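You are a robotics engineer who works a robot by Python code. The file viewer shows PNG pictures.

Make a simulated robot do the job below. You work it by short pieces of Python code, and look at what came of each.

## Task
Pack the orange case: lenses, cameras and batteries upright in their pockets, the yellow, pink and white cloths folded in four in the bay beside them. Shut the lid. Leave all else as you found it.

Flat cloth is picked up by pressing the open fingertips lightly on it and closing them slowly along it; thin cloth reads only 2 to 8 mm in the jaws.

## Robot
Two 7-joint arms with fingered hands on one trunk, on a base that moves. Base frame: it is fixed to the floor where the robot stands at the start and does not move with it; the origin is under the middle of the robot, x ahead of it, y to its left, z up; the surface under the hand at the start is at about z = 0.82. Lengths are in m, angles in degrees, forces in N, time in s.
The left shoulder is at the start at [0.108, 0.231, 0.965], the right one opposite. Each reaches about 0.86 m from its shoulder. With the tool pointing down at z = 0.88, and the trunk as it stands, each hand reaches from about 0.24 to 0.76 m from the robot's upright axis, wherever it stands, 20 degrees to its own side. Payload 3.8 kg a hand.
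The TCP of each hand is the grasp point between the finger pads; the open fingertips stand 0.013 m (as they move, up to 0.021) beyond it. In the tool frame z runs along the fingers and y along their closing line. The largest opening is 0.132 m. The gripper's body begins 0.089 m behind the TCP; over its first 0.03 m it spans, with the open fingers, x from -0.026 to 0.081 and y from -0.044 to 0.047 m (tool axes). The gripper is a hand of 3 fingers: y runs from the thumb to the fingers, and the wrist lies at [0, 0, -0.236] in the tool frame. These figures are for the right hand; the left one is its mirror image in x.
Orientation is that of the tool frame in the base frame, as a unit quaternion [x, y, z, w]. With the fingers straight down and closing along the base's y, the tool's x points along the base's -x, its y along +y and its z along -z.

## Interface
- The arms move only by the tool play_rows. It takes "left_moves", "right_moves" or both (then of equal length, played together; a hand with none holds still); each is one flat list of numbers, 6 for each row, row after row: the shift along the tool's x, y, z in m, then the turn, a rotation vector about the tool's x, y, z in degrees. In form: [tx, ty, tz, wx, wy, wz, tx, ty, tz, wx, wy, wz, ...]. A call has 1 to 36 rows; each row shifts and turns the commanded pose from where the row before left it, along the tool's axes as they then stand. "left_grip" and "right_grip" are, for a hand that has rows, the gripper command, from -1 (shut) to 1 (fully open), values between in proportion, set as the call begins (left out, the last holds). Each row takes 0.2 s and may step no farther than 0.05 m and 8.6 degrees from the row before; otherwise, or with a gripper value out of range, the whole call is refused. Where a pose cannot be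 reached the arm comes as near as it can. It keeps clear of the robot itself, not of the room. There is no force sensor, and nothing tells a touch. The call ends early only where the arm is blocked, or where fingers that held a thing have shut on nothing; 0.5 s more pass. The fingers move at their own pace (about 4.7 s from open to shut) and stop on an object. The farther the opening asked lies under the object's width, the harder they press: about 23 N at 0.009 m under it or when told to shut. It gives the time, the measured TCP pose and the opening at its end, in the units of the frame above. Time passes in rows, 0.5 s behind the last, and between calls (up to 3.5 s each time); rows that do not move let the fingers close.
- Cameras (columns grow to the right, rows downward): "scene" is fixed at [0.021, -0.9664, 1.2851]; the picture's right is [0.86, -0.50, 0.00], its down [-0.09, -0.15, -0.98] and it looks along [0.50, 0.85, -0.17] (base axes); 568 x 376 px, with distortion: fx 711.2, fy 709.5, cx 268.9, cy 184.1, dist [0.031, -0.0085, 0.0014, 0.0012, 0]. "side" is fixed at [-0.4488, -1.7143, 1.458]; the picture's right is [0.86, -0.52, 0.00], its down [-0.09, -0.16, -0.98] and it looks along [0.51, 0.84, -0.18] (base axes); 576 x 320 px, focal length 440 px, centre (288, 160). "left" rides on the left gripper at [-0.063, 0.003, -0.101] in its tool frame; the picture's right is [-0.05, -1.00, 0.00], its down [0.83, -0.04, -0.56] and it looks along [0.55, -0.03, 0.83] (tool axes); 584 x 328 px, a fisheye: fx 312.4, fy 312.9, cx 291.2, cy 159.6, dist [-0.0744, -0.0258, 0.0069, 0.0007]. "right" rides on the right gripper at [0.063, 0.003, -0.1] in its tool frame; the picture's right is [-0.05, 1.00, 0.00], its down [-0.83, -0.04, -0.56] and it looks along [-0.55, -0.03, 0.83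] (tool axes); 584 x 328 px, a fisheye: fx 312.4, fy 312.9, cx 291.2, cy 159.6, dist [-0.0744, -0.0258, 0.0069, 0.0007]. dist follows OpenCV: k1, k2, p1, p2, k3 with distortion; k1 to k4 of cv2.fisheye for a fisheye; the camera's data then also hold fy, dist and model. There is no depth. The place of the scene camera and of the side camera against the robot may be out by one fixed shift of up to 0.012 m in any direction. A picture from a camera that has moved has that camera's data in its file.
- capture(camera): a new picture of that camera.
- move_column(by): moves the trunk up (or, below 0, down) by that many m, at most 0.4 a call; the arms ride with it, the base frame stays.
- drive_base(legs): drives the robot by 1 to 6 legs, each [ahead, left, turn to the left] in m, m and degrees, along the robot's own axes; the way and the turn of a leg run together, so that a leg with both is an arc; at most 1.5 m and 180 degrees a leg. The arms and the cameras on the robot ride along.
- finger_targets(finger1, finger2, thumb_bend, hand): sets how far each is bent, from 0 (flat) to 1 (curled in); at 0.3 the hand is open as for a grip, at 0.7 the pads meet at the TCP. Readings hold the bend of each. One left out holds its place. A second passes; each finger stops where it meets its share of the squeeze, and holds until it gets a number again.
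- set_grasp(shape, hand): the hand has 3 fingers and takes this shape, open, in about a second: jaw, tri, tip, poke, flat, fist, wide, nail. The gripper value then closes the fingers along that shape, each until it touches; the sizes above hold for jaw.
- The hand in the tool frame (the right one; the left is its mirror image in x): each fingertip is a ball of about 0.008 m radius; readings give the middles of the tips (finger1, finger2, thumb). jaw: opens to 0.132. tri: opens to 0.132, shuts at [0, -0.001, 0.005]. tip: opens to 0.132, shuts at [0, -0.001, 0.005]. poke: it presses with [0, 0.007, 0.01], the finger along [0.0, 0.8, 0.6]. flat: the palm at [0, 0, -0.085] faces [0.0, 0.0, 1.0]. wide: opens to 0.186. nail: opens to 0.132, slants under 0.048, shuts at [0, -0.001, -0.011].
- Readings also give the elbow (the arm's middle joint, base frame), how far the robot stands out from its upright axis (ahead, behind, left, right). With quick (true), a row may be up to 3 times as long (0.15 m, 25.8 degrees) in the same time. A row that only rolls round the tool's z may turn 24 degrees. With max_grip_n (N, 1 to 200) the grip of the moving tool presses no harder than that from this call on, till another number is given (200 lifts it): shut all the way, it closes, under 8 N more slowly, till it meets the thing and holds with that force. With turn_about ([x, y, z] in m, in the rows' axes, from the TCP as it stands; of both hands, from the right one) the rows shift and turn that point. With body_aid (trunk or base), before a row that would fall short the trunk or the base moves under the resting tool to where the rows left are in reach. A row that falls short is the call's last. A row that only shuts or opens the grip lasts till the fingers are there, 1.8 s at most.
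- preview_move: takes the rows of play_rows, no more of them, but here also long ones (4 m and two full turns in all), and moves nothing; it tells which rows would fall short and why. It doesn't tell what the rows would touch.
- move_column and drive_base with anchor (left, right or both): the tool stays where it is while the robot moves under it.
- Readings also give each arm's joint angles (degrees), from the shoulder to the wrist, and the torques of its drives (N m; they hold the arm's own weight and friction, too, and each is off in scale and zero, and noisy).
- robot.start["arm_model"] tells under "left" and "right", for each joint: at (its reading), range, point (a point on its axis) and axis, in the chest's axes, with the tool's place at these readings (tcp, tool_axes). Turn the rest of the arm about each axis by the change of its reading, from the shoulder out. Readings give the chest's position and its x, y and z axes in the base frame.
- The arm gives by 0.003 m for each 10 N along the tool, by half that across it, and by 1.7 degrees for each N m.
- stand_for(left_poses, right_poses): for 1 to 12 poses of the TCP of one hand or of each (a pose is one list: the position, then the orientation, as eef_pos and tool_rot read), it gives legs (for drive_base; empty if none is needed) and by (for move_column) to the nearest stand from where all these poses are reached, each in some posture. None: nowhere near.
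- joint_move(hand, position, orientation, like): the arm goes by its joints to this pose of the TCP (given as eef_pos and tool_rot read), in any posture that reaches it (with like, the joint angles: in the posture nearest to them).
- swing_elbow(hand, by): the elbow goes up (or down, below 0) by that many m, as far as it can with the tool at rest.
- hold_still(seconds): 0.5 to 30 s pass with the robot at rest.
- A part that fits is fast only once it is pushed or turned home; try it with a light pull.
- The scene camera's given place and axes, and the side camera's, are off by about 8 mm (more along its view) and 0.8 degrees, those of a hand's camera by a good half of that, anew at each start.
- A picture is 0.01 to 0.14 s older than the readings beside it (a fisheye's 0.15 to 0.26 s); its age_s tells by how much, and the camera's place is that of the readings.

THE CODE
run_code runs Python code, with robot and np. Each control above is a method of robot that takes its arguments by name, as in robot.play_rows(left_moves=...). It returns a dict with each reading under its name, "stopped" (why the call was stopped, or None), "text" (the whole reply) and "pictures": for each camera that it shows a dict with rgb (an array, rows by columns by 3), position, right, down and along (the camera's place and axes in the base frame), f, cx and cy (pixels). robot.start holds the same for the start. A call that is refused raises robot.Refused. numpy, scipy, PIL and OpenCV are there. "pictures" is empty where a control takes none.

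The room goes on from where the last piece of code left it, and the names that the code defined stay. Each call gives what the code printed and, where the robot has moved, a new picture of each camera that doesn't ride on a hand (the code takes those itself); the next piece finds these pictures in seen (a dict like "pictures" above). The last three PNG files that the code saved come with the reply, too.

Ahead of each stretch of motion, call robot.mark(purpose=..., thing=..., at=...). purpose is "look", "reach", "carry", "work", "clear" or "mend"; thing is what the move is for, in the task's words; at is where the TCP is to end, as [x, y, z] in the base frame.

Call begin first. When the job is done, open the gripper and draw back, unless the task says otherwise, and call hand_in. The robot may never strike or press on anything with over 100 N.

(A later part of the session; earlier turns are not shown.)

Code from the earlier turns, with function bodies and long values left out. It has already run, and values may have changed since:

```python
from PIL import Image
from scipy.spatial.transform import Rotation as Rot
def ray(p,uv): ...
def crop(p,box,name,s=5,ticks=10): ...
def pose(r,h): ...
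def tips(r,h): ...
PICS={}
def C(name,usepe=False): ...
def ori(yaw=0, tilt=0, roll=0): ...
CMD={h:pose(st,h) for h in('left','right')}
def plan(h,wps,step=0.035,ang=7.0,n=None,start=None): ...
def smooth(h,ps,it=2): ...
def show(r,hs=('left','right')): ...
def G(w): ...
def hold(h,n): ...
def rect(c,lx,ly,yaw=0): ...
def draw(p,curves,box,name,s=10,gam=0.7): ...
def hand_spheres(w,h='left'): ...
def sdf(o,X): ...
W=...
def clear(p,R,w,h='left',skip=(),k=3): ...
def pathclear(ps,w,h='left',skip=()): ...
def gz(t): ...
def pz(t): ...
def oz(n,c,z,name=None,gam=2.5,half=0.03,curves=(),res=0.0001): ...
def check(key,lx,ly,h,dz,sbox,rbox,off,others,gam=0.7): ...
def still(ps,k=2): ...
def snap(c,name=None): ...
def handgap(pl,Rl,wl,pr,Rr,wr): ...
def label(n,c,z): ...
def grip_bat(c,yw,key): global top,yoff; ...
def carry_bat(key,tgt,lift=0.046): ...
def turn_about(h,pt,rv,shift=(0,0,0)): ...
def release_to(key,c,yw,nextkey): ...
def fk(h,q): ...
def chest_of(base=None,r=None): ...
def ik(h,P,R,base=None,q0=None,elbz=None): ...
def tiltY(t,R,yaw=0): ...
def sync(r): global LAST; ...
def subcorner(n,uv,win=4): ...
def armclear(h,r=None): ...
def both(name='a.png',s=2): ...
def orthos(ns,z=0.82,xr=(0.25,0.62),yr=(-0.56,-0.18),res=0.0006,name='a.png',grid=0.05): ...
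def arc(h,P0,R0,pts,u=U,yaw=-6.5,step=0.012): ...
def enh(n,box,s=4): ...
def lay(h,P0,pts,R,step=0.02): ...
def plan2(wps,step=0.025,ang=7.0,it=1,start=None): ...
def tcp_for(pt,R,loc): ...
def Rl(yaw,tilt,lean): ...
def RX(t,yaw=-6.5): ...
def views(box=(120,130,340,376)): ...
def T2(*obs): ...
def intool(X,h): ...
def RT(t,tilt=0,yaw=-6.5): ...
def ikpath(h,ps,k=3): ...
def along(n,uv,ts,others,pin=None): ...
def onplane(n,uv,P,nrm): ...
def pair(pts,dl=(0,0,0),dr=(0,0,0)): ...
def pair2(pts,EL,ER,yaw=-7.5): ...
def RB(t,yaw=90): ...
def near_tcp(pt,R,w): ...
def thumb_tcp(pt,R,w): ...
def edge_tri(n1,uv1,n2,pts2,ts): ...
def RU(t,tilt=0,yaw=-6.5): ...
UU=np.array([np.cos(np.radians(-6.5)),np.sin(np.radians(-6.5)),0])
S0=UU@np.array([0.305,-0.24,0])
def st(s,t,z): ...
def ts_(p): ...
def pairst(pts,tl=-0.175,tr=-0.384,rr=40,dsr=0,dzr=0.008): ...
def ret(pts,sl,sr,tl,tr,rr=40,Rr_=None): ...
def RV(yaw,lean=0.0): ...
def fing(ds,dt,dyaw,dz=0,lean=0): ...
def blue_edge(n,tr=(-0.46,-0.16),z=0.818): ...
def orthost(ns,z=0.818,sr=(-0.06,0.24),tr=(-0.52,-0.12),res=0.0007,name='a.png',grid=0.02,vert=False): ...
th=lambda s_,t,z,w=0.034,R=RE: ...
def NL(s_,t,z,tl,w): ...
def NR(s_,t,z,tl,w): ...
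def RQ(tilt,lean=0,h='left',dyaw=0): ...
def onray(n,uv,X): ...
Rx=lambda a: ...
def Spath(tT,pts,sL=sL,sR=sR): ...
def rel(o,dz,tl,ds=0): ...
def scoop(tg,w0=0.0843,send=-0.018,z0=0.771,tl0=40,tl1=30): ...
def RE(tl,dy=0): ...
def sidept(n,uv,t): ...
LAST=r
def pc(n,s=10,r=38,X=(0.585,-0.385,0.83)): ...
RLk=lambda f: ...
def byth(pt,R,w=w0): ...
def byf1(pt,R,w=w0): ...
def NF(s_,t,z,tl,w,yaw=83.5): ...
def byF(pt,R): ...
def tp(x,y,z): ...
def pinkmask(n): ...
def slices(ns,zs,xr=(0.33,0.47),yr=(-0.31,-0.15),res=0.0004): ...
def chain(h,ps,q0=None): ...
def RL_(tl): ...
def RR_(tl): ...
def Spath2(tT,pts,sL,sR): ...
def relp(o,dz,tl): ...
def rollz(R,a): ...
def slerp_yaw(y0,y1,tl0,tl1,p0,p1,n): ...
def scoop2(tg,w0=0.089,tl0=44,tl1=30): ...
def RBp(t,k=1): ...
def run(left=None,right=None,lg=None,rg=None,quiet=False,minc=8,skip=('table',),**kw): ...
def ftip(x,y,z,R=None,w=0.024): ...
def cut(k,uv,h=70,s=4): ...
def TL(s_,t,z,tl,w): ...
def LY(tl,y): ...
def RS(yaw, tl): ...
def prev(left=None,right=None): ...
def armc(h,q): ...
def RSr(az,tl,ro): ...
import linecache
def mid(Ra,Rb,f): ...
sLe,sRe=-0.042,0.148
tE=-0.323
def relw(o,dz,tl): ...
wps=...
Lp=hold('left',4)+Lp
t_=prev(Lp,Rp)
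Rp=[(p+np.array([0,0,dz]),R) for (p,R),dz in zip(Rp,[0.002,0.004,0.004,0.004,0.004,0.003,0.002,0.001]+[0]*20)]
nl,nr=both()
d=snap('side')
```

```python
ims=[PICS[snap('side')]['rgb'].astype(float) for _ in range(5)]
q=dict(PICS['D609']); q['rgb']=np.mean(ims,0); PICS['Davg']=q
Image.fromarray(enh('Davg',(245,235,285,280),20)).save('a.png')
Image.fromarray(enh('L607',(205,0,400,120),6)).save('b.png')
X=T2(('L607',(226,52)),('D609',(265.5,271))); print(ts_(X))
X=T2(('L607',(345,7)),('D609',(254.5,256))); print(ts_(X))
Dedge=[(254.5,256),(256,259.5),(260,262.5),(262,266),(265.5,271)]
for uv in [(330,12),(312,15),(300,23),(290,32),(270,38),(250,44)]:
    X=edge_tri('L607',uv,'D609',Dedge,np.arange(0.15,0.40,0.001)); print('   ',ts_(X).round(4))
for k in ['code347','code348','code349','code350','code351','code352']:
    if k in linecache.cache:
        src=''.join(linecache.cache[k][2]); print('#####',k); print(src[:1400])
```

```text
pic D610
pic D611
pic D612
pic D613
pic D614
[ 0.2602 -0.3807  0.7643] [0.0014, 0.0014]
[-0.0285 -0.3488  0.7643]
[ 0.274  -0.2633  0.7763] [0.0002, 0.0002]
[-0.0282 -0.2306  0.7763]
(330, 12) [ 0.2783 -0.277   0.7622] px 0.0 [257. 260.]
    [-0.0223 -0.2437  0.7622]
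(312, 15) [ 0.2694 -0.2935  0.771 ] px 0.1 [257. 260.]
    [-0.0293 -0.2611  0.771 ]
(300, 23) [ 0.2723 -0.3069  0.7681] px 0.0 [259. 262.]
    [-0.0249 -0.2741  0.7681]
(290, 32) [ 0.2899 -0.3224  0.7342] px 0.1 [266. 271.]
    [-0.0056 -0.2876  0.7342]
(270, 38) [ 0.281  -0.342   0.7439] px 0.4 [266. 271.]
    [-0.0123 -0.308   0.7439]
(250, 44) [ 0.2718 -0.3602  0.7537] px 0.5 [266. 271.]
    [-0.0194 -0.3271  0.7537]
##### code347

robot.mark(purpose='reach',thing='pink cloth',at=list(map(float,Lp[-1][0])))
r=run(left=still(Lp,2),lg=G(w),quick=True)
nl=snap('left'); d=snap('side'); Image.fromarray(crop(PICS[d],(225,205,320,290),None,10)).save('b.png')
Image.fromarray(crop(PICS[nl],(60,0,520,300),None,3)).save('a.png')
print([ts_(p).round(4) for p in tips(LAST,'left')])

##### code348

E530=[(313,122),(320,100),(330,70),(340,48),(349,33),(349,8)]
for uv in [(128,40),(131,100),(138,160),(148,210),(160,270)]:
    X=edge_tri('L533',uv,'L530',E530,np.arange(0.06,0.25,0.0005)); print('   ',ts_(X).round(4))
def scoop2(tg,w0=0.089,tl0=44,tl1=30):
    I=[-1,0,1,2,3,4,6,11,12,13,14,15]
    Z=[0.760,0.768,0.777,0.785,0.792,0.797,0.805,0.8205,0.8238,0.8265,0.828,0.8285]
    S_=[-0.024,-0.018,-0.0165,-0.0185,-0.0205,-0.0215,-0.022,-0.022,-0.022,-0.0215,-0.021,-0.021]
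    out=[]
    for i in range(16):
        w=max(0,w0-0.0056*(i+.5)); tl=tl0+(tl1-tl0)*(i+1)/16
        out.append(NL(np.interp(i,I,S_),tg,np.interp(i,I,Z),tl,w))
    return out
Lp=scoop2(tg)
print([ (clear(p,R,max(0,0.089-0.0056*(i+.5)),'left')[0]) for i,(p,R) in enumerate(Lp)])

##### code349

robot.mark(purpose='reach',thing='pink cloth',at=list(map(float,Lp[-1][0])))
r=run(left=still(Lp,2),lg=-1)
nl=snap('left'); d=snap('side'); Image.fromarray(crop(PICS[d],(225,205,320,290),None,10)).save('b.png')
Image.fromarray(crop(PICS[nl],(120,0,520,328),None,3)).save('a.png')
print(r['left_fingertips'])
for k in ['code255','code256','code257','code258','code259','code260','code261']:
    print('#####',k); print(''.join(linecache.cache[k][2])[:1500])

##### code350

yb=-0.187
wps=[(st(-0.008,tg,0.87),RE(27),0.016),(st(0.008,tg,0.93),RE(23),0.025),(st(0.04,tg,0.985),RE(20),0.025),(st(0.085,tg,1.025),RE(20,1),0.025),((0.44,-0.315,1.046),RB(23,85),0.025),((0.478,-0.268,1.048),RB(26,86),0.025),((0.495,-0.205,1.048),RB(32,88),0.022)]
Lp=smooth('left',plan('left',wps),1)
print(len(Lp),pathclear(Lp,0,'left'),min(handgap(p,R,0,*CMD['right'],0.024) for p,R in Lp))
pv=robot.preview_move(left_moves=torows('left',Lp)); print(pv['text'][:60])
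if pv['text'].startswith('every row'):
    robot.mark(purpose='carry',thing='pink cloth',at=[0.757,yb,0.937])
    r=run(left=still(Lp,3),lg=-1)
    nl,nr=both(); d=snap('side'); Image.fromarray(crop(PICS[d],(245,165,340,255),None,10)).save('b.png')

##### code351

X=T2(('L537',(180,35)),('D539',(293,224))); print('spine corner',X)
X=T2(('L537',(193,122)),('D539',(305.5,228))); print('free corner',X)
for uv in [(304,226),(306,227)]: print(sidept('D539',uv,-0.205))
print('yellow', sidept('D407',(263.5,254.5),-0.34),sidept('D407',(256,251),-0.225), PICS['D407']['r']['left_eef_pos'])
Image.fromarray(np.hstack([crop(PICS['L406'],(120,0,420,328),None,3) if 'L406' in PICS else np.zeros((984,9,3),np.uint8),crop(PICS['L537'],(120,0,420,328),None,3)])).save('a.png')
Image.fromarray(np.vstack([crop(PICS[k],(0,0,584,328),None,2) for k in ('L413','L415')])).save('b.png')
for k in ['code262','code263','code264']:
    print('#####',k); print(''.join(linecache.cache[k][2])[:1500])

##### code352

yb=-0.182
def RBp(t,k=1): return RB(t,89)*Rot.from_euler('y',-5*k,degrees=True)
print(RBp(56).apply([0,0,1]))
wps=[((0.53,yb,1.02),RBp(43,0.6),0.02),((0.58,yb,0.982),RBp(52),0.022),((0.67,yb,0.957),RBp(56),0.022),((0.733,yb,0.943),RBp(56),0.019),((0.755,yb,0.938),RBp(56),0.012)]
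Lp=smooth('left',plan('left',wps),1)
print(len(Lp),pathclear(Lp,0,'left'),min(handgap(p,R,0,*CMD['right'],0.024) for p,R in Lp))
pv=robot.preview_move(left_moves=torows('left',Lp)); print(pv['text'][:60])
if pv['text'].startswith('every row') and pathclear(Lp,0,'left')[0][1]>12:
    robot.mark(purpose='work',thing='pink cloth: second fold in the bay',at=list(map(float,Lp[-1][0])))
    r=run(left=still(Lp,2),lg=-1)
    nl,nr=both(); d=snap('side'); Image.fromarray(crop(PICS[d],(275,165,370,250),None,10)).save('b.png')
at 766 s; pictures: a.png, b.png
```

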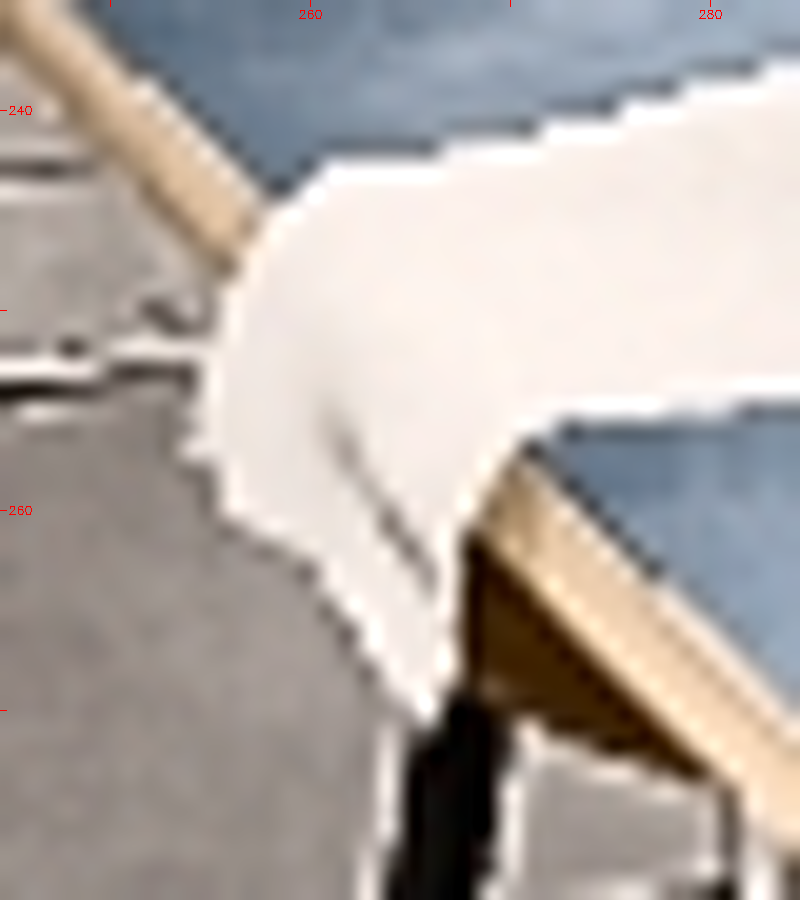

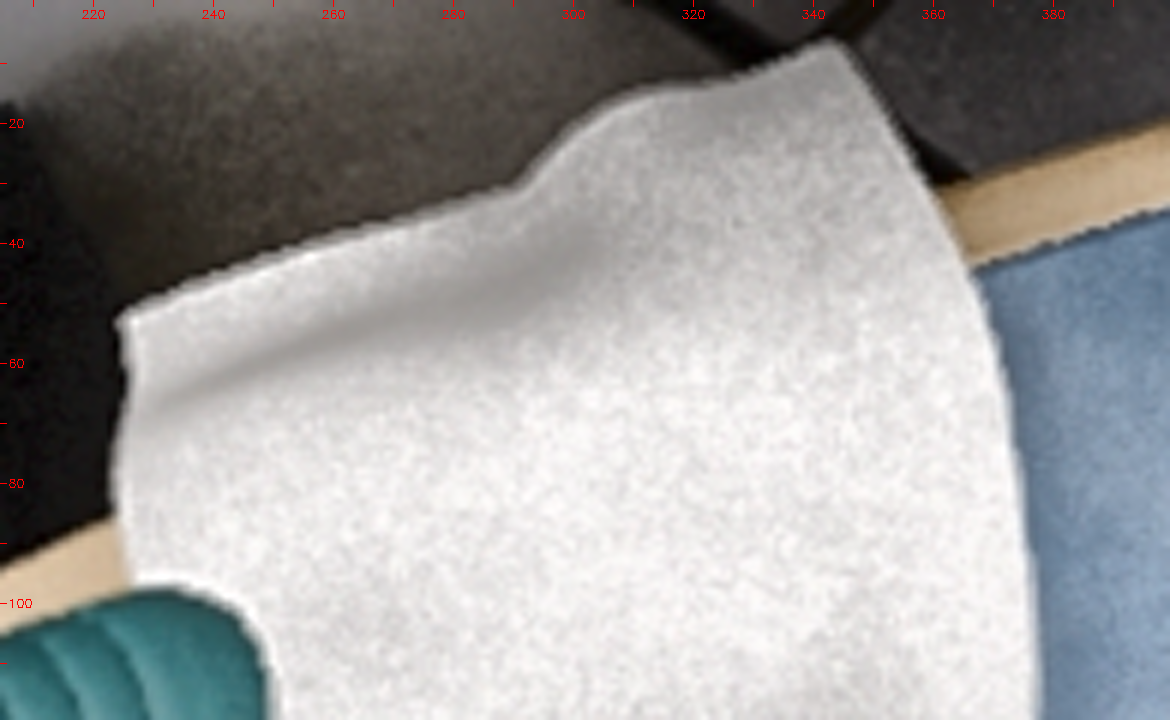

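```python
for w in (0.132,0.11,0.092,0.06,0.0):
    Sp=hand_spheres(w,'left'); th=Sp[(Sp[:,1]>0.001)&(Sp[:,2]>-0.09)&(np.abs(Sp[:,0])<0.02)]
    print(w); print(th.round(4)[:12].tolist())
print(LAST['left_fingertips'])
print({k:v for k,v in LAST.items() if k not in ('pictures','text')})
```

```text
0.132
[[-0.012, 0.074, 0.005, 0.008], [-0.012, 0.0738, 0.0002, 0.0083], [-0.012, 0.0736, -0.0046, 0.0086], [-0.012, 0.0734, -0.0094, 0.0089], [-0.012, 0.0732, -0.0142, 0.0092], [-0.012, 0.073, -0.019, 0.0095], [-0.012, 0.073, -0.019, 0.0095], [-0.012, 0.071, -0.0246, 0.0098], [-0.012, 0.069, -0.0302, 0.0101], [-0.012, 0.067, -0.0358, 0.0104], [-0.012, 0.065, -0.0414, 0.0107], [-0.012, 0.063, -0.047, 0.011]]
0.11
[[-0.012, 0.063, 0.005, 0.008], [-0.012, 0.0635, 0.0003, 0.0083], [-0.012, 0.064, -0.0043, 0.0086], [-0.012, 0.0645, -0.009, 0.0089], [-0.012, 0.0651, -0.0136, 0.0092], [-0.012, 0.0656, -0.0183, 0.0095], [-0.012, 0.0656, -0.0183, 0.0095], [-0.012, 0.0646, -0.0241, 0.0098], [-0.012, 0.0636, -0.0298, 0.0101], [-0.012, 0.0625, -0.0355, 0.0104], [-0.012, 0.0615, -0.0413, 0.0107], [-0.012, 0.0605, -0.047, 0.011]]
0.092
[[-0.012, 0.054, 0.005, 0.008], [-0.012, 0.0551, 0.0005, 0.0083], [-0.012, 0.0562, -0.0041, 0.0086], [-0.012, 0.0573, -0.0087, 0.0089], [-0.012, 0.0584, -0.0132, 0.0092], [-0.012, 0.0595, -0.0177, 0.0095], [-0.012, 0.0595, -0.0177, 0.0095], [-0.012, 0.0593, -0.0236, 0.0098], [-0.012, 0.0591, -0.0294, 0.0101], [-0.012, 0.0589, -0.0353, 0.0104], [-0.012, 0.0587, -0.0412, 0.0107], [-0.012, 0.0585, -0.047, 0.011]]
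0.06
[[-0.012, 0.038, 0.005, 0.008], [-0.012, 0.0401, 0.0006, 0.0083], [-0.012, 0.0423, -0.0037, 0.0086], [-0.012, 0.0444, -0.0081, 0.0089], [-0.012, 0.0466, -0.0124, 0.0092], [-0.012, 0.0487, -0.0168, 0.0095], [-0.012, 0.0487, -0.0168, 0.0095], [-0.012, 0.0499, -0.0228, 0.0098], [-0.012, 0.0512, -0.0288, 0.0101], [-0.012, 0.0524, -0.0349, 0.0104], [-0.012, 0.0537, -0.041, 0.0107], [-0.012, 0.0549, -0.047, 0.011]]
0.0
[[-0.012, 0.008, 0.005, 0.008], [-0.012, 0.0118, 0.0016, 0.0083], [-0.012, 0.0156, -0.0018, 0.0086], [-0.012, 0.0194, -0.0052, 0.0089], [-0.012, 0.0232, -0.0086, 0.0092], [-0.012, 0.027, -0.012, 0.0095], [-0.012, 0.027, -0.012, 0.0095], [-0.012, 0.03, -0.019, 0.0098], [-0.012, 0.033, -0.026, 0.0101], [-0.012, 0.036, -0.033, 0.0104], [-0.012, 0.039, -0.04, 0.0107], [-0.012, 0.042, -0.047, 0.011]]
[[-0.0117, 0.0203, 0.0051], [0.0119, 0.0198, 0.0043], [-0.0002, -0.0205, 0.0043]]
{'stopped': None, 't': 766.5, 'left_eef_pos': [0.2393, -0.3292, 0.9497], 'left_tool_rot': [0.953, -0.276, 0.116, -0.037], 'left_grip_width': 0.0245, 'left_shape': 'jaw', 'left_bend': [0.63, 0.63, 0.63], 'left_fingertips': [[-0.0117, 0.0203, 0.0051], [0.0119, 0.0198, 0.0043], [-0.0002, -0.0205, 0.0043]], 'left_joint angles': [144.4, 36.7, -91.2, 120.8, 101.9, -75.2, -3.0], 'left_joint torques': [17.6, 4.78, 5.97, -2.8, 0.08, -0.13, -0.09], 'left_elbow': [0.2781, -0.065, 1.2769], 'right_eef_pos': [0.3717, -0.5348, 1.0314], 'right_tool_rot': [-0.157, 0.98, 0.065, 0.1], 'right_grip_width': 0.026, 'right_shape': 'jaw', 'right_bend': [0.62, 0.63, 0.62], 'right_fingertips': [[0.0126, 0.0208, 0.0054], [-0.0117, 0.0204, 0.0052], [0.0003, -0.0206, 0.0037]], 'right_joint angles': [108.6, 79.0, -55.9, 104.1, 104.5, -93.2, -62.0], 'right_joint torques': [13.32, 3.16, 6.2, -0.9, -0.03, 0.12, -0.02],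 'right_elbow': [0.114, -0.7558, 1.1681], "left joints allow a turn about the tool's z of": [170.0, -180.0], "right joints allow a turn about the tool's z of": [230.0, -110.0], 'trunk travel left (down, up)': [-0.392, 0.09], 'robot x, y, heading': [-0.1091, -0.2449, -8.0], 'stands out': [0.55, 0.28, 0.31, 0.54], 'chest position': [-0.0727, -0.2524, 1.0929], 'chest axes': [[0.8995, -0.1228, -0.4193], [0.1354, 0.9908, 0.0003], [0.4154, -0.057, 0.9079]]}
at 766 s; pictures: none, as the robot has not moved
```

```python
Image.fromarray(np.vstack([crop(PICS[k],(0,0,584,328),None,2) for k in ('L533','L535')])).save('a.png')
Image.fromarray(enh('Davg',(235,225,335,320),10)).save('b.png')
Image.fromarray(np.hstack([crop(PICS[k],(225,205,320,290),None,6) for k in ('D534','D536') if k in PICS])).save('c.png')
print(ts_(PICS['L533']['r']['left_eef_pos']))
```

```text
[ 0.0102 -0.2877  0.8013]
at 766 s; pictures: a.png, b.png, c.png
```

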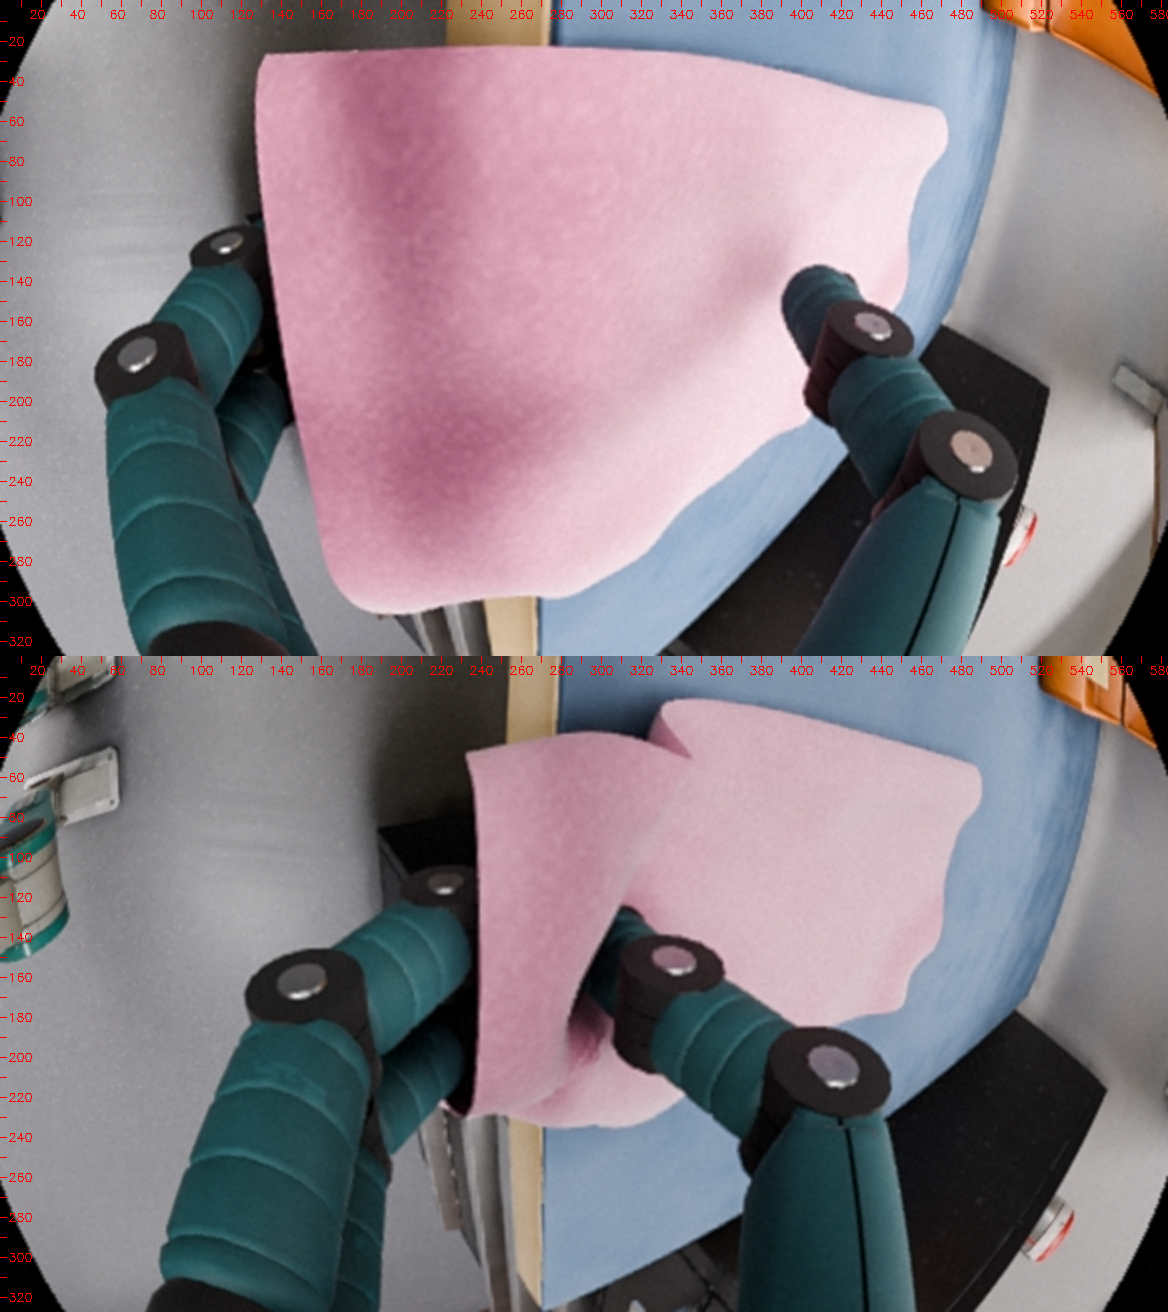

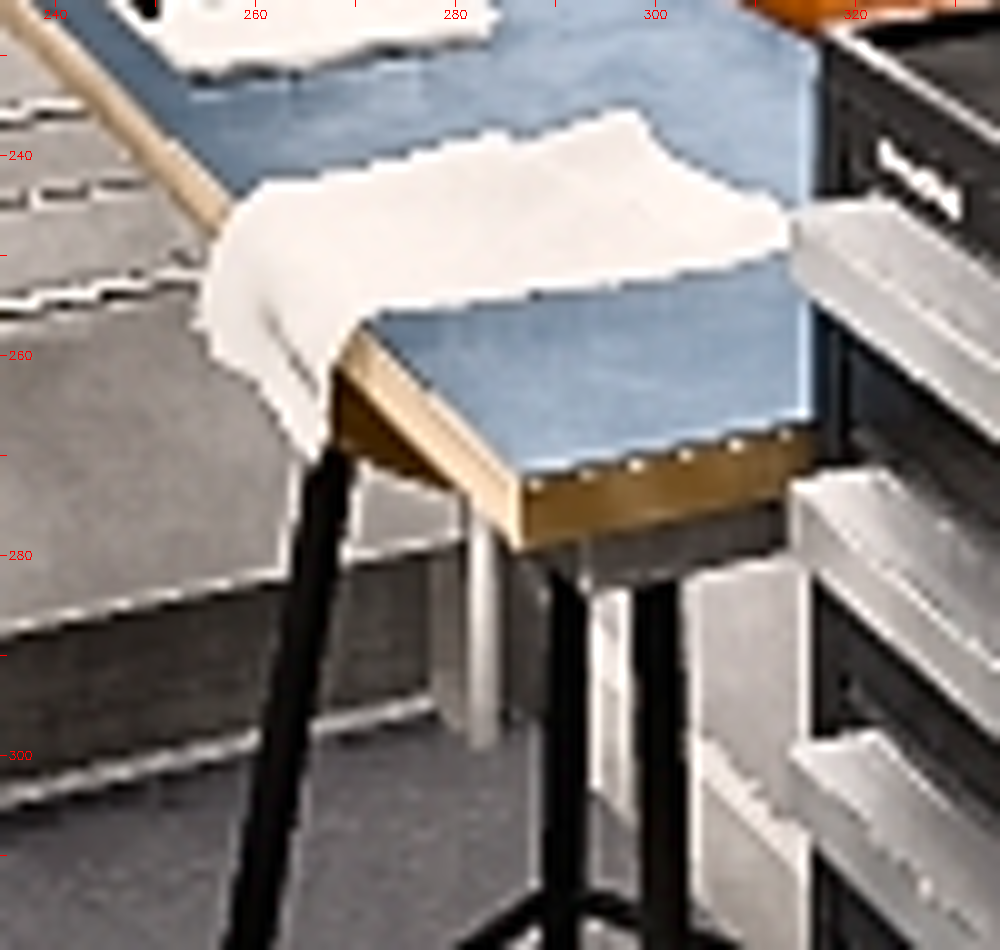

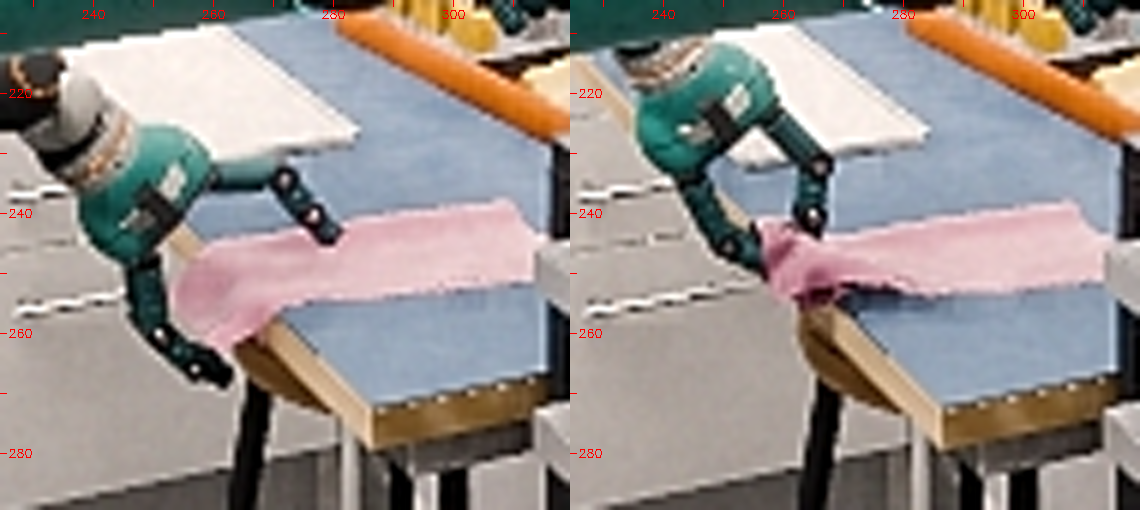

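```python
W['table']['z']=(0.792,0.818)
tg=-0.295
def NLy(s_,t,z,tl,w,dy=0):
    Z=Rot.from_euler('z',dy,degrees=True); R=Z*tiltY(tl,ori(83.5),-6.5); return (tcp_for(st(s_,t,z),R,[0,w/2+0.008,0.005]),R)
for dy in (0,-15,-30):
  for tl in (48,54,60,66,72):
    w=0.085
    ps=plan('left',[NLy(-0.085,tg,0.86,30,w,dy*0.5)+(0.04,),NLy(-0.07,tg,0.78,tl-6,w,dy)+(0.04,),NLy(-0.055,tg,0.748,tl,w,dy)+(0.04,),NLy(-0.006,tg,0.748,tl,w,dy)+(0.03,)],ang=8.4)
    q=None
    for p,R in ps[::2]+[ps[-1]]: q,e,el=ik('left',p,R,q0=q)
    print(dy,tl,len(ps),q.astype(int).tolist(),e,el,prev(left=ps)[:170].replace('\n',' '))
```

```text
0 48 13 [133, 13, -120, 121, 48, -82, -27] 0.0 [ 0.284 -0.177  1.173] left hand would fall short: row 10, 11 (row 10: the arm would meet the robot's body; short by 0.005 m and 1.0 degrees; another posture of the arm reaches the last pose; w
0 54 14 [135, 7, -123, 121, 46, -87, -20] 0.0 [ 0.269 -0.204  1.17 ] left hand would fall short: row 10, 11, 12 (row 10: the arm would meet the robot's body; short by 0.005 m and 1.0 degrees; another posture of the arm reaches the last pos
0 60 14 [134, 2, -125, 121, 46, -93, -15] 0.0 [ 0.255 -0.226  1.158] left hand would fall short: row 10, 11, 12 (row 10: the arm would meet the robot's body; short by 0.014 m and 5.0 degrees; another posture of the arm reaches the last pos
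0 66 15 [133, -2, -127, 120, 45, -100, -12] 0.0 [ 0.244 -0.242  1.14 ] left hand would fall short: row 10, 11, 12, 13 (row 10: the arm would meet the robot's body; short by 0.007 m and 3.0 degrees; another posture of the arm reaches the last
0 72 16 [135, -10, -131, 118, 49, -103, -5] 0.0 [ 0.216 -0.272  1.133] left hand would fall short: row 10, 11, 12, 13, 14 (row 10: the arm would meet the robot's body; short by 0.005 m and 3.0 degrees; another posture of the arm reaches the 
-15 48 14 [131, 19, -122, 127, 33, -78, -35] 0.0 [ 0.3   -0.142  1.17 ] left hand would fall short: row 11, 12 (row 11: the arm would meet the robot's body; short by 0.005 m and 1.0 degrees; another posture of the arm reaches the last pose; w
-15 54 15 [127, 17, -122, 128, 27, -88, -34] 0.0 [ 0.303 -0.146  1.145] left hand would fall short: row 11, 12, 13 (row 11: the arm would meet the robot's body; short by 0.006 m and 2.0 degrees; another posture of the arm reaches the last pos
-15 60 15 [126, 13, -125, 128, 24, -96, -29] 0.0 [ 0.295 -0.167  1.133] left hand would fall short: row 11, 12, 13 (row 11: the arm would meet the robot's body; short by 0.014 m and 5.0 degrees; another posture of the arm reaches the last pos
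-15 66 16 [132, 2, -132, 127, 27, -99, -16] 0.0 [ 0.263 -0.22   1.142] left hand would fall short: row 11, 12, 13, 14 (row 11: the arm would meet the robot's body; short by 0.008 m and 4.0 degrees; another posture of the arm reaches the last
-15 72 17 [131, -3, -136, 126, 27, -106, -10] 0.0 [ 0.246 -0.242  1.125] left hand would fall short: row 11, 12, 13, 14, 15 (row 11: the arm would meet the robot's body; short by 0.005 m and 3.0 degrees; another posture of the arm reaches the 
-30 48 16 [127, 27, -123, 130, 18, -71, -48] 0.0 [ 0.317 -0.092  1.16 ] every row is in reach left fingertips at the last pose, as now bent (base frame): [[0.312, -0.333, 0.771], [0.298, -0.352, 0.771], [0.326, -0.358, 0.802]]
-30 54 16 [127, 24, -127, 132, 11, -79, -41] 0.0 [ 0.314 -0.11   1.154] left hand would fall short: row 13, 14 (row 13: the arm would meet the robot's body; short by 0.02 m and 7.0 degrees; another posture of the arm reaches the last pose; wi
-30 60 17 [123, 23, -128, 133, 4, -88, -40] 0.0 [ 0.317 -0.111  1.128] left hand would fall short: row 13, 14, 15 (row 13: the arm would meet the robot's body; short by 0.016 m and 7.0 degrees; another posture of the arm reaches the last pos
-30 66 17 [122, 18, -132, 132, -1, -96, -36] 0.0 [ 0.312 -0.129  1.114] left hand would fall short: row 12, 13, 14, 15 (row 12: the arm would meet the robot's body; short by 0.006 m and 3.0 degrees; another posture of the arm reaches the last
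-30 72 18 [121, 13, -137, 131, -4, -104, -32] 0.0 [ 0.304 -0.151  1.098] left hand would fall short: row 12, 13, 14, 15, 16 (row 12: the arm would meet the robot's body; short by 0.004 m and 2.0 degrees; another posture of the arm reaches the
at 766 s; pictures: scene, side
```

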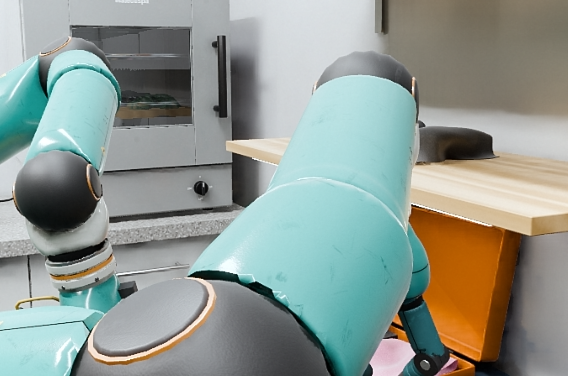

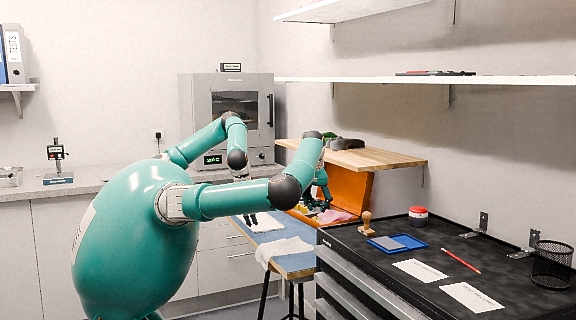

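```python
hd=np.array([np.cos(np.radians(-8)),np.sin(np.radians(-8)),0])
for back in (0.08,0.11,0.14):
  for dy,tl in ((0,62),(0,70),(0,76),(-10,70)):
    w=0.085
    wp=[NLy(-0.085,tg,0.86,32,w,dy*0.5),NLy(-0.072,tg,0.785,tl-10,w,dy),NLy(-0.056,tg,0.748,tl,w,dy),NLy(0.0,tg,0.748,tl,w,dy),NLy(-0.025,tg,0.775,tl-2,w,dy),NLy(-0.042,tg,0.82,45,0,dy)]
    wp=[(CMD['left'][0]+hd*back,CMD['left'][1],0.05)]+[(p+hd*back,R,0.04) for p,R in wp]
    ps=plan('left',wp,ang=8.4)
    q=None;qs=[]
    for p,R in ps: q,e,el=ik('left',p,R,q0=q); qs.append(q)
    print(back,dy,tl,len(ps),np.min(qs,0).astype(int).tolist(),np.max(qs,0).astype(int).tolist(),prev(left=ps)[:150].replace('\n',' '))
```

```text
0.08 0 62 20 [128, 8, -125, 108, 36, -97, -56] [142, 38, -93, 124, 101, -72, -10] every row is in reach left fingertips at the last pose, as now bent (base frame): [[0.325, -0.324, 0.812], [0.322, -0.348, 0.812], [0.351, -0.339, 0.8
0.08 0 70 22 [127, 2, -129, 108, 34, -105, -56] [142, 38, -93, 125, 101, -72, -10] every row is in reach left fingertips at the last pose, as now bent (base frame): [[0.325, -0.324, 0.812], [0.322, -0.348, 0.812], [0.352, -0.339, 0.8
0.08 0 76 24 [125, -2, -132, 108, 33, -111, -56] [142, 38, -93, 126, 101, -72, -10] every row is in reach left fingertips at the last pose, as now bent (base frame): [[0.325, -0.324, 0.812], [0.322, -0.348, 0.812], [0.352, -0.339, 0.8
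0.08 -10 70 23 [123, 8, -130, 108, 20, -105, -60] [142, 38, -93, 129, 101, -70, -10] every row is in reach left fingertips at the last pose, as now bent (base frame): [[0.327, -0.323, 0.812], [0.32, -0.346, 0.812], [0.351, -0.343, 0.84
0.11 0 62 21 [126, 12, -124, 103, 33, -94, -62] [143, 38, -93, 120, 101, -70, -9] every row is in reach left fingertips at the last pose, as now bent (base frame): [[0.354, -0.328, 0.812], [0.352, -0.352, 0.812], [0.381, -0.343, 0.8
0.11 0 70 23 [125, 6, -128, 103, 31, -102, -62] [143, 38, -93, 122, 101, -70, -9] every row is in reach left fingertips at the last pose, as now bent (base frame): [[0.355, -0.328, 0.812], [0.352, -0.352, 0.812], [0.381, -0.343, 0.8
0.11 0 76 25 [124, 2, -132, 103, 30, -108, -62] [143, 38, -93, 123, 101, -70, -9] every row is in reach left fingertips at the last pose, as now bent (base frame): [[0.355, -0.328, 0.812], [0.352, -0.352, 0.812], [0.382, -0.343, 0.8
0.11 -10 70 24 [122, 12, -129, 103, 17, -101, -65] [143, 38, -93, 126, 101, -68, -9] every row is in reach left fingertips at the last pose, as now bent (base frame): [[0.357, -0.327, 0.812], [0.35, -0.35, 0.812], [0.381, -0.347, 0.841
0.14 0 62 21 [125, 15, -123, 96, 32, -90, -67] [142, 38, -93, 116, 101, -68, -11] every row is in reach left fingertips at the last pose, as now bent (base frame): [[0.384, -0.333, 0.812], [0.381, -0.356, 0.812], [0.411, -0.348, 0.8
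0.14 0 70 23 [124, 9, -127, 96, 28, -98, -67] [142, 38, -93, 118, 101, -68, -11] every row is in reach left fingertips at the last pose, as now bent (base frame): [[0.384, -0.333, 0.812], [0.382, -0.357, 0.812], [0.411, -0.348, 0.8
0.14 0 76 25 [122, 6, -130, 96, 26, -105, -67] [142, 38, -93, 119, 101, -68, -11] every row is in reach left fingertips at the last pose, as now bent (base frame): [[0.385, -0.333, 0.812], [0.382, -0.357, 0.812], [0.411, -0.348, 0.8
0.14 -10 70 24 [120, 17, -126, 96, 14, -96, -71] [142, 38, -93, 122, 101, -65, -11] every row is in reach left fingertips at the last pose, as now bent (base frame): [[0.387, -0.332, 0.812], [0.38, -0.355, 0.812], [0.41, -0.351, 0.841
at 766 s; pictures: scene, side
```

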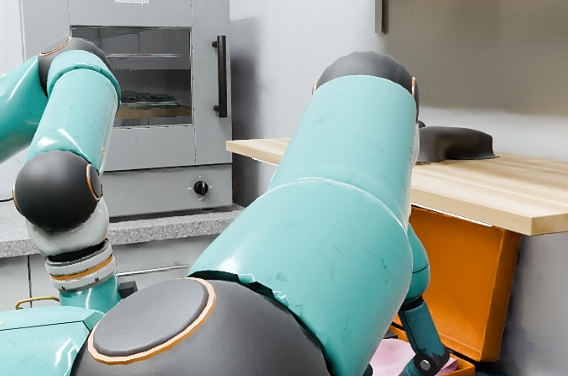

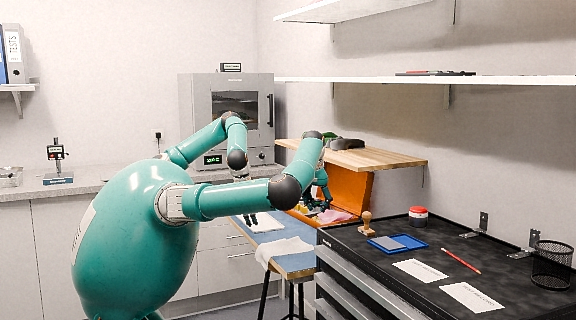

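```python
robot.mark(purpose='reach',thing='white cloth',at=list(map(float,st(-0.01,tg,0.80))))
r=robot.drive_base(legs=[[-0.08,0,0]],anchor='left'); LAST=r
print(r['text'][:300])
for h in ('left','right'): CMD[h]=pose(r,h)
show(r); print(ts_(CMD['left'][0]),ts_(CMD['right'][0]))
nl=snap('left'); orthost([nl,'L607'],0.818,(-0.08,0.22),(-0.42,-0.16),0.0005,'c.png')
```

```text
t: 768.9
left_eef_pos: [0.2386, -0.3296, 0.9502]
left_tool_rot: [0.953, -0.276, 0.116, -0.038]
left_grip_width: 0.0245
left_shape: jaw
left_bend: [0.63, 0.63, 0.63]
left_fingertips: [[-0.0117, 0.0203, 0.0051], [0.0119, 0.0198, 0.0043], [-0.0002, -0.0205, 0.0043]]
left_joint angles: [140.8, 38.0, -93
left pos [ 0.2386 -0.3296  0.9502] err mm [0. 0. 0.] deg 0.0 w 0.0245 bend [0.63, 0.63, 0.63] elb [0.2091, -0.0441, 1.257] q [140.8, 38.0, -93.6, 108.0, 100.7, -76.2, -17.4]
right pos [ 0.2911 -0.5234  1.0309] err mm [0. 0. 0.] deg 0.0 w 0.026 bend [0.62, 0.63, 0.62] elb [0.0341, -0.745, 1.1658] q [108.8, 79.0, -55.7, 104.1, 104.6, -93.4, -61.9]
t 768.9 stopped None chest [-0.1526, -0.241, 1.0913] base [-0.1898, -0.2333, -7.7]
[-0.0558 -0.3005  0.9502] [ 0.0183 -0.4871  1.0309]
pic L615
at 769 s; pictures: scene, side, c.png
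```

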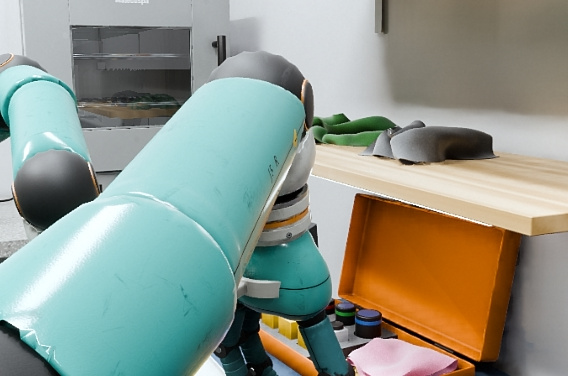

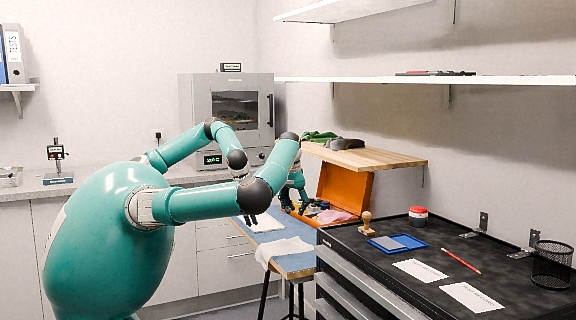

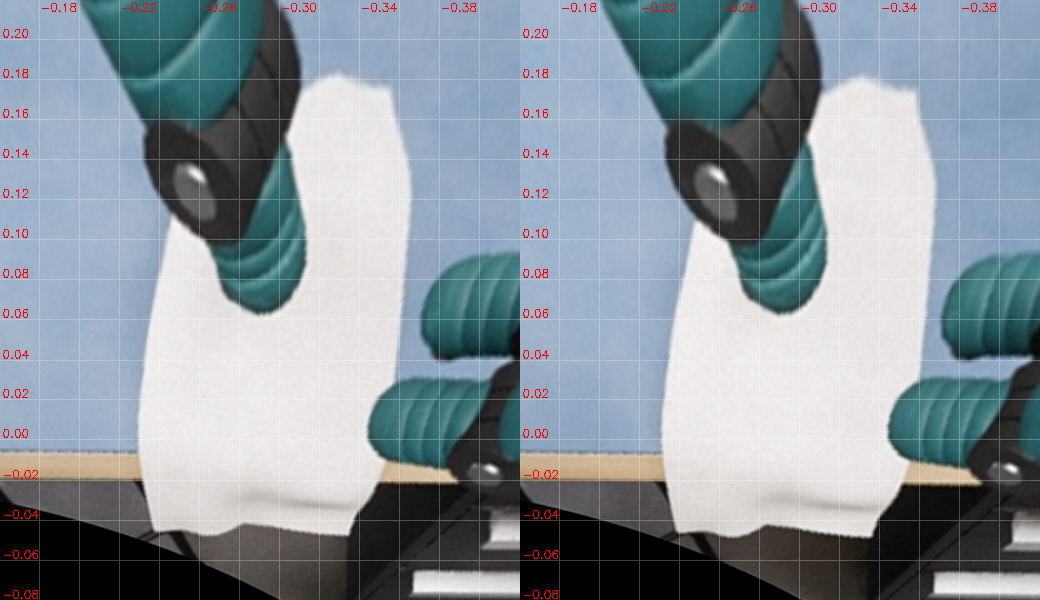

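```python
tg=-0.293; w=0.088
Lp=smooth('left',plan('left',[NL(-0.10,tg,0.865,34,w)+(0.03,),NL(-0.082,tg,0.785,58,w)+(0.025,),NL(-0.060,tg,0.745,72,w)+(0.018,)],ang=8.0),1)
print(len(Lp),pathclear(Lp,w,'left'),min(handgap(p,R,w,*CMD['right'],0.024) for p,R in Lp))
for p,R in Lp[5:]: print(ts_(p).round(3),ts_(p+R.apply([0,w/2+0.008,0.005])).round(3),ts_(p+R.apply([0,-w/2-0.008,0.005])).round(3))
t_=prev(Lp); print(t_[:200]); assert t_.startswith('every row')
r=run(left=still(Lp,2),lg=G(w))
nl=snap('left'); d=snap('side'); Image.fromarray(crop(PICS[d],(205,215,300,300),None,10)).save('b.png')
Image.fromarray(crop(PICS[nl],(0,0,584,328),None,2)).save('a.png')
print([ts_(p).round(4) for p in tips(LAST,'left')])
```

```text
15 [('table', 34.0), ('tray', 187.5), ('chest', 229.1), ('shelf', 303.5)] 0.10706694174062378
[-0.058 -0.296  0.916] [-0.098 -0.314  0.888] [-0.014 -0.276  0.935]
[-0.059 -0.295  0.91 ] [-0.1   -0.307  0.88 ] [-0.013 -0.282  0.931]
[-0.059 -0.294  0.904] [-0.1   -0.3    0.872] [-0.013 -0.287  0.927]
[-0.06  -0.293  0.894] [-0.1   -0.293  0.861] [-0.014 -0.293  0.919]
[-0.059 -0.293  0.876] [-0.095 -0.293  0.838] [-0.017 -0.293  0.907]
[-0.059 -0.293  0.854] [-0.089 -0.293  0.811] [-0.022 -0.293  0.89 ]
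[-0.058 -0.293  0.834] [-0.081 -0.293  0.788] [-0.026 -0.293  0.876]
[-0.055 -0.293  0.82 ] [-0.075 -0.293  0.771] [-0.027 -0.293  0.864]
[-0.052 -0.293  0.808] [-0.067 -0.293  0.758] [-0.027 -0.293  0.854]
[-0.049 -0.293  0.796] [-0.06  -0.293  0.745] [-0.028 -0.293  0.844]
every row is in reach
left fingertips at the last pose, as now bent (base frame): [[0.246, -0.311, 0.776], [0.244, -0.335, 0.776], [0.256, -0.324, 0.815]]
left pos [ 0.2473 -0.3226  0.7955] err mm [ 0.8  0.4 -0.5] deg 0.4 w 0.086 bend [0.43, 0.44, 0.44] elb [0.175, -0.2201, 1.113] q [127.7, -1.3, -128.8, 115.5, 39.2, -106.2, -15.1]
t 772.4 stopped None chest [-0.1531, -0.2409, 1.0915] base [-0.19, -0.2332, -7.7]
pic L616
pic D617
[array([-0.0588, -0.2805,  0.7445]), array([-0.0587, -0.3047,  0.7439]), array([-0.028 , -0.2927,  0.845 ])]
at 772 s; pictures: scene, side, b.png, a.png
```

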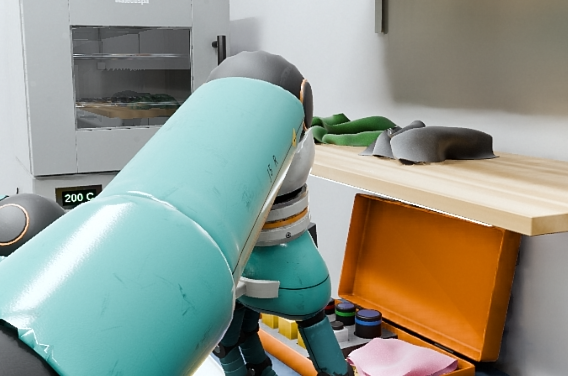

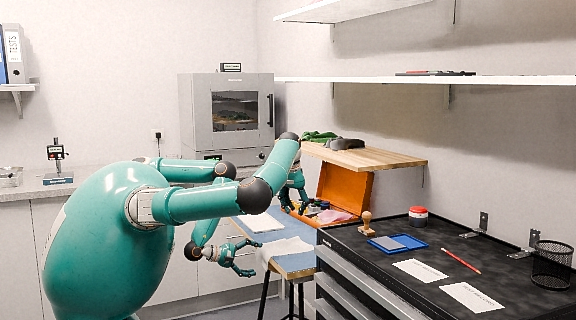

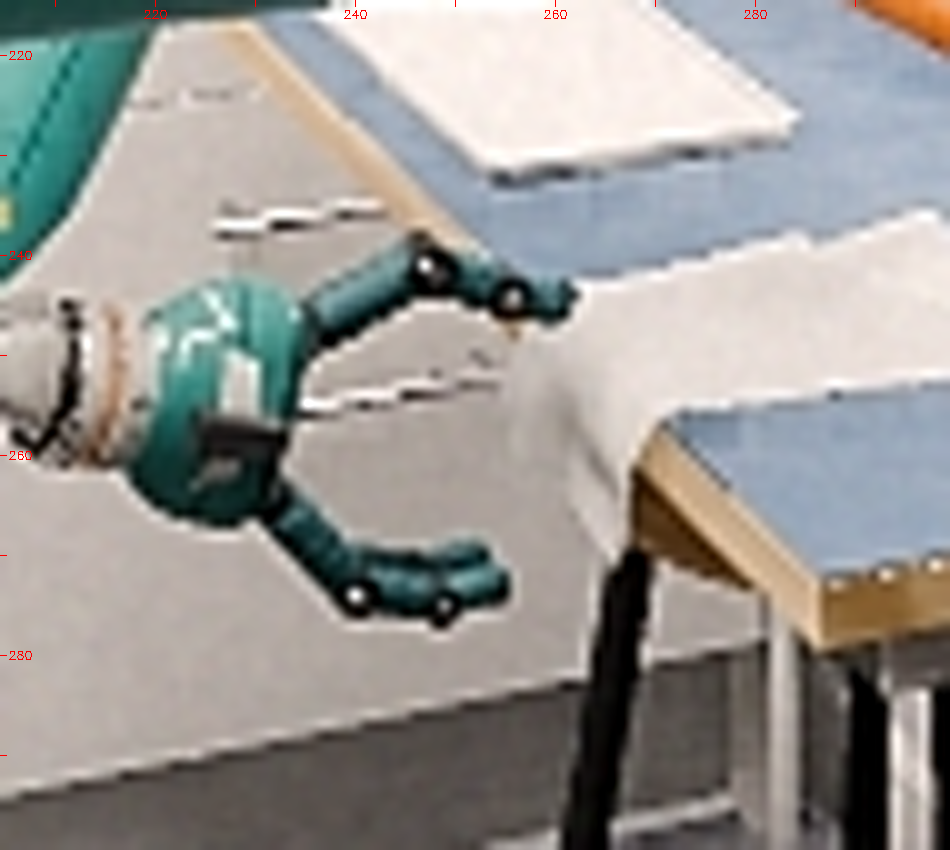

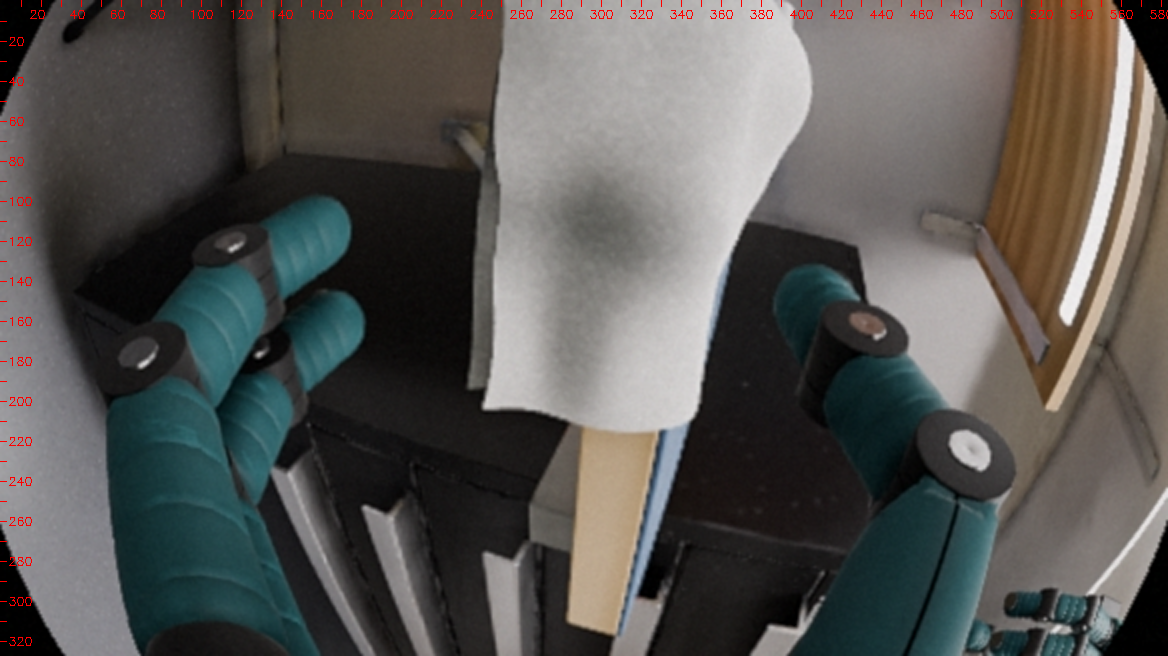

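```python
X=T2(('L616',(241,204)),('L615',(226,52))); print('top corner',ts_(X))
X=T2(('L616',(233,193)),('L615',(226,52))); print('bottom corner (if that one)',ts_(X))
E=[(226,52),(250,44),(270,38),(290,32),(300,23),(312,15),(330,12),(345,7)]
for uv in [(246,170),(248,140),(249,110),(247,80),(247,50),(250,10)]:
    X=edge_tri('L616',uv,'L615',E,np.arange(0.06,0.25,0.0005)); print('   top',ts_(X).round(4))
def ons(n,uv,s_):
    o,d=ray(C(n),[uv]); k=(s_+S0-UU@o)/(UU@d[0]); return ts_(o+k*d[0])
for uv in [(233,193),(236,150),(238,110),(241,80)]:
    print(uv,[ons('L616',uv,s_).tolist() for s_ in (-0.03,-0.02,-0.012)])
for uv in [(283,311),(309,316),(290,215),(328,216)]: print('table face',uv,ons('L616',uv,-0.012))
Image.fromarray(enh('L616',(200,0,420,240),4)).save('a.png')
```

```text
[ 0.2613 -0.3809  0.7647] [0.0001, 0.0001]
top corner [-0.0275 -0.3489  0.7647]
[ 0.2661 -0.3823  0.7562] [0.0023, 0.0023]
bottom corner (if that one) [-0.0225 -0.3497  0.7562]
(246, 170) [ 0.2657 -0.3572  0.7683] px 0.0 [249.  44.]
   top [-0.0258 -0.3249  0.7683]
(248, 140) [ 0.2698 -0.3404  0.769 ] px 0.0 [267.  39.]
   top [-0.0236 -0.3076  0.769 ]
(249, 110) [ 0.2737 -0.3251  0.7689] px 0.1 [284.  34.]
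   top [-0.0215 -0.292   0.7689]
(247, 80) [ 0.2713 -0.3076  0.7701] px 0.1 [299.  24.]
   top [-0.0259 -0.2749  0.7701]
(247, 50) [ 0.2691 -0.292   0.7719] px 0.1 [313.  15.]
   top [-0.0298 -0.2597  0.7719]
(250, 10) [ 0.2741 -0.2751  0.7716] px 0.1 [332.  11.]
   top [-0.0267 -0.2423  0.7716]
(233, 193) [[-0.03, -0.3395, 0.7616], [-0.02, -0.349, 0.7559], [-0.012, -0.3566, 0.7514]]
(236, 150) [[-0.03, -0.3107, 0.7652], [-0.02, -0.3177, 0.7599], [-0.012, -0.3234, 0.7557]]
(238, 110) [[-0.03, -0.2886, 0.7673], [-0.02, -0.2937, 0.7621], [-0.012, -0.2979, 0.758]]
(241, 80) [[-0.03, -0.2737, 0.7691], [-0.02, -0.2776, 0.7641], [-0.012, -0.2806, 0.7602]]
table face (283, 311) [-0.012  -0.4912  0.789 ]
table face (309, 316) [-0.012  -0.4868  0.8139]
table face (290, 215) [-0.012  -0.3625  0.79  ]
table face (328, 216) [-0.012  -0.3558  0.8133]
at 772 s; pictures: a.png
```

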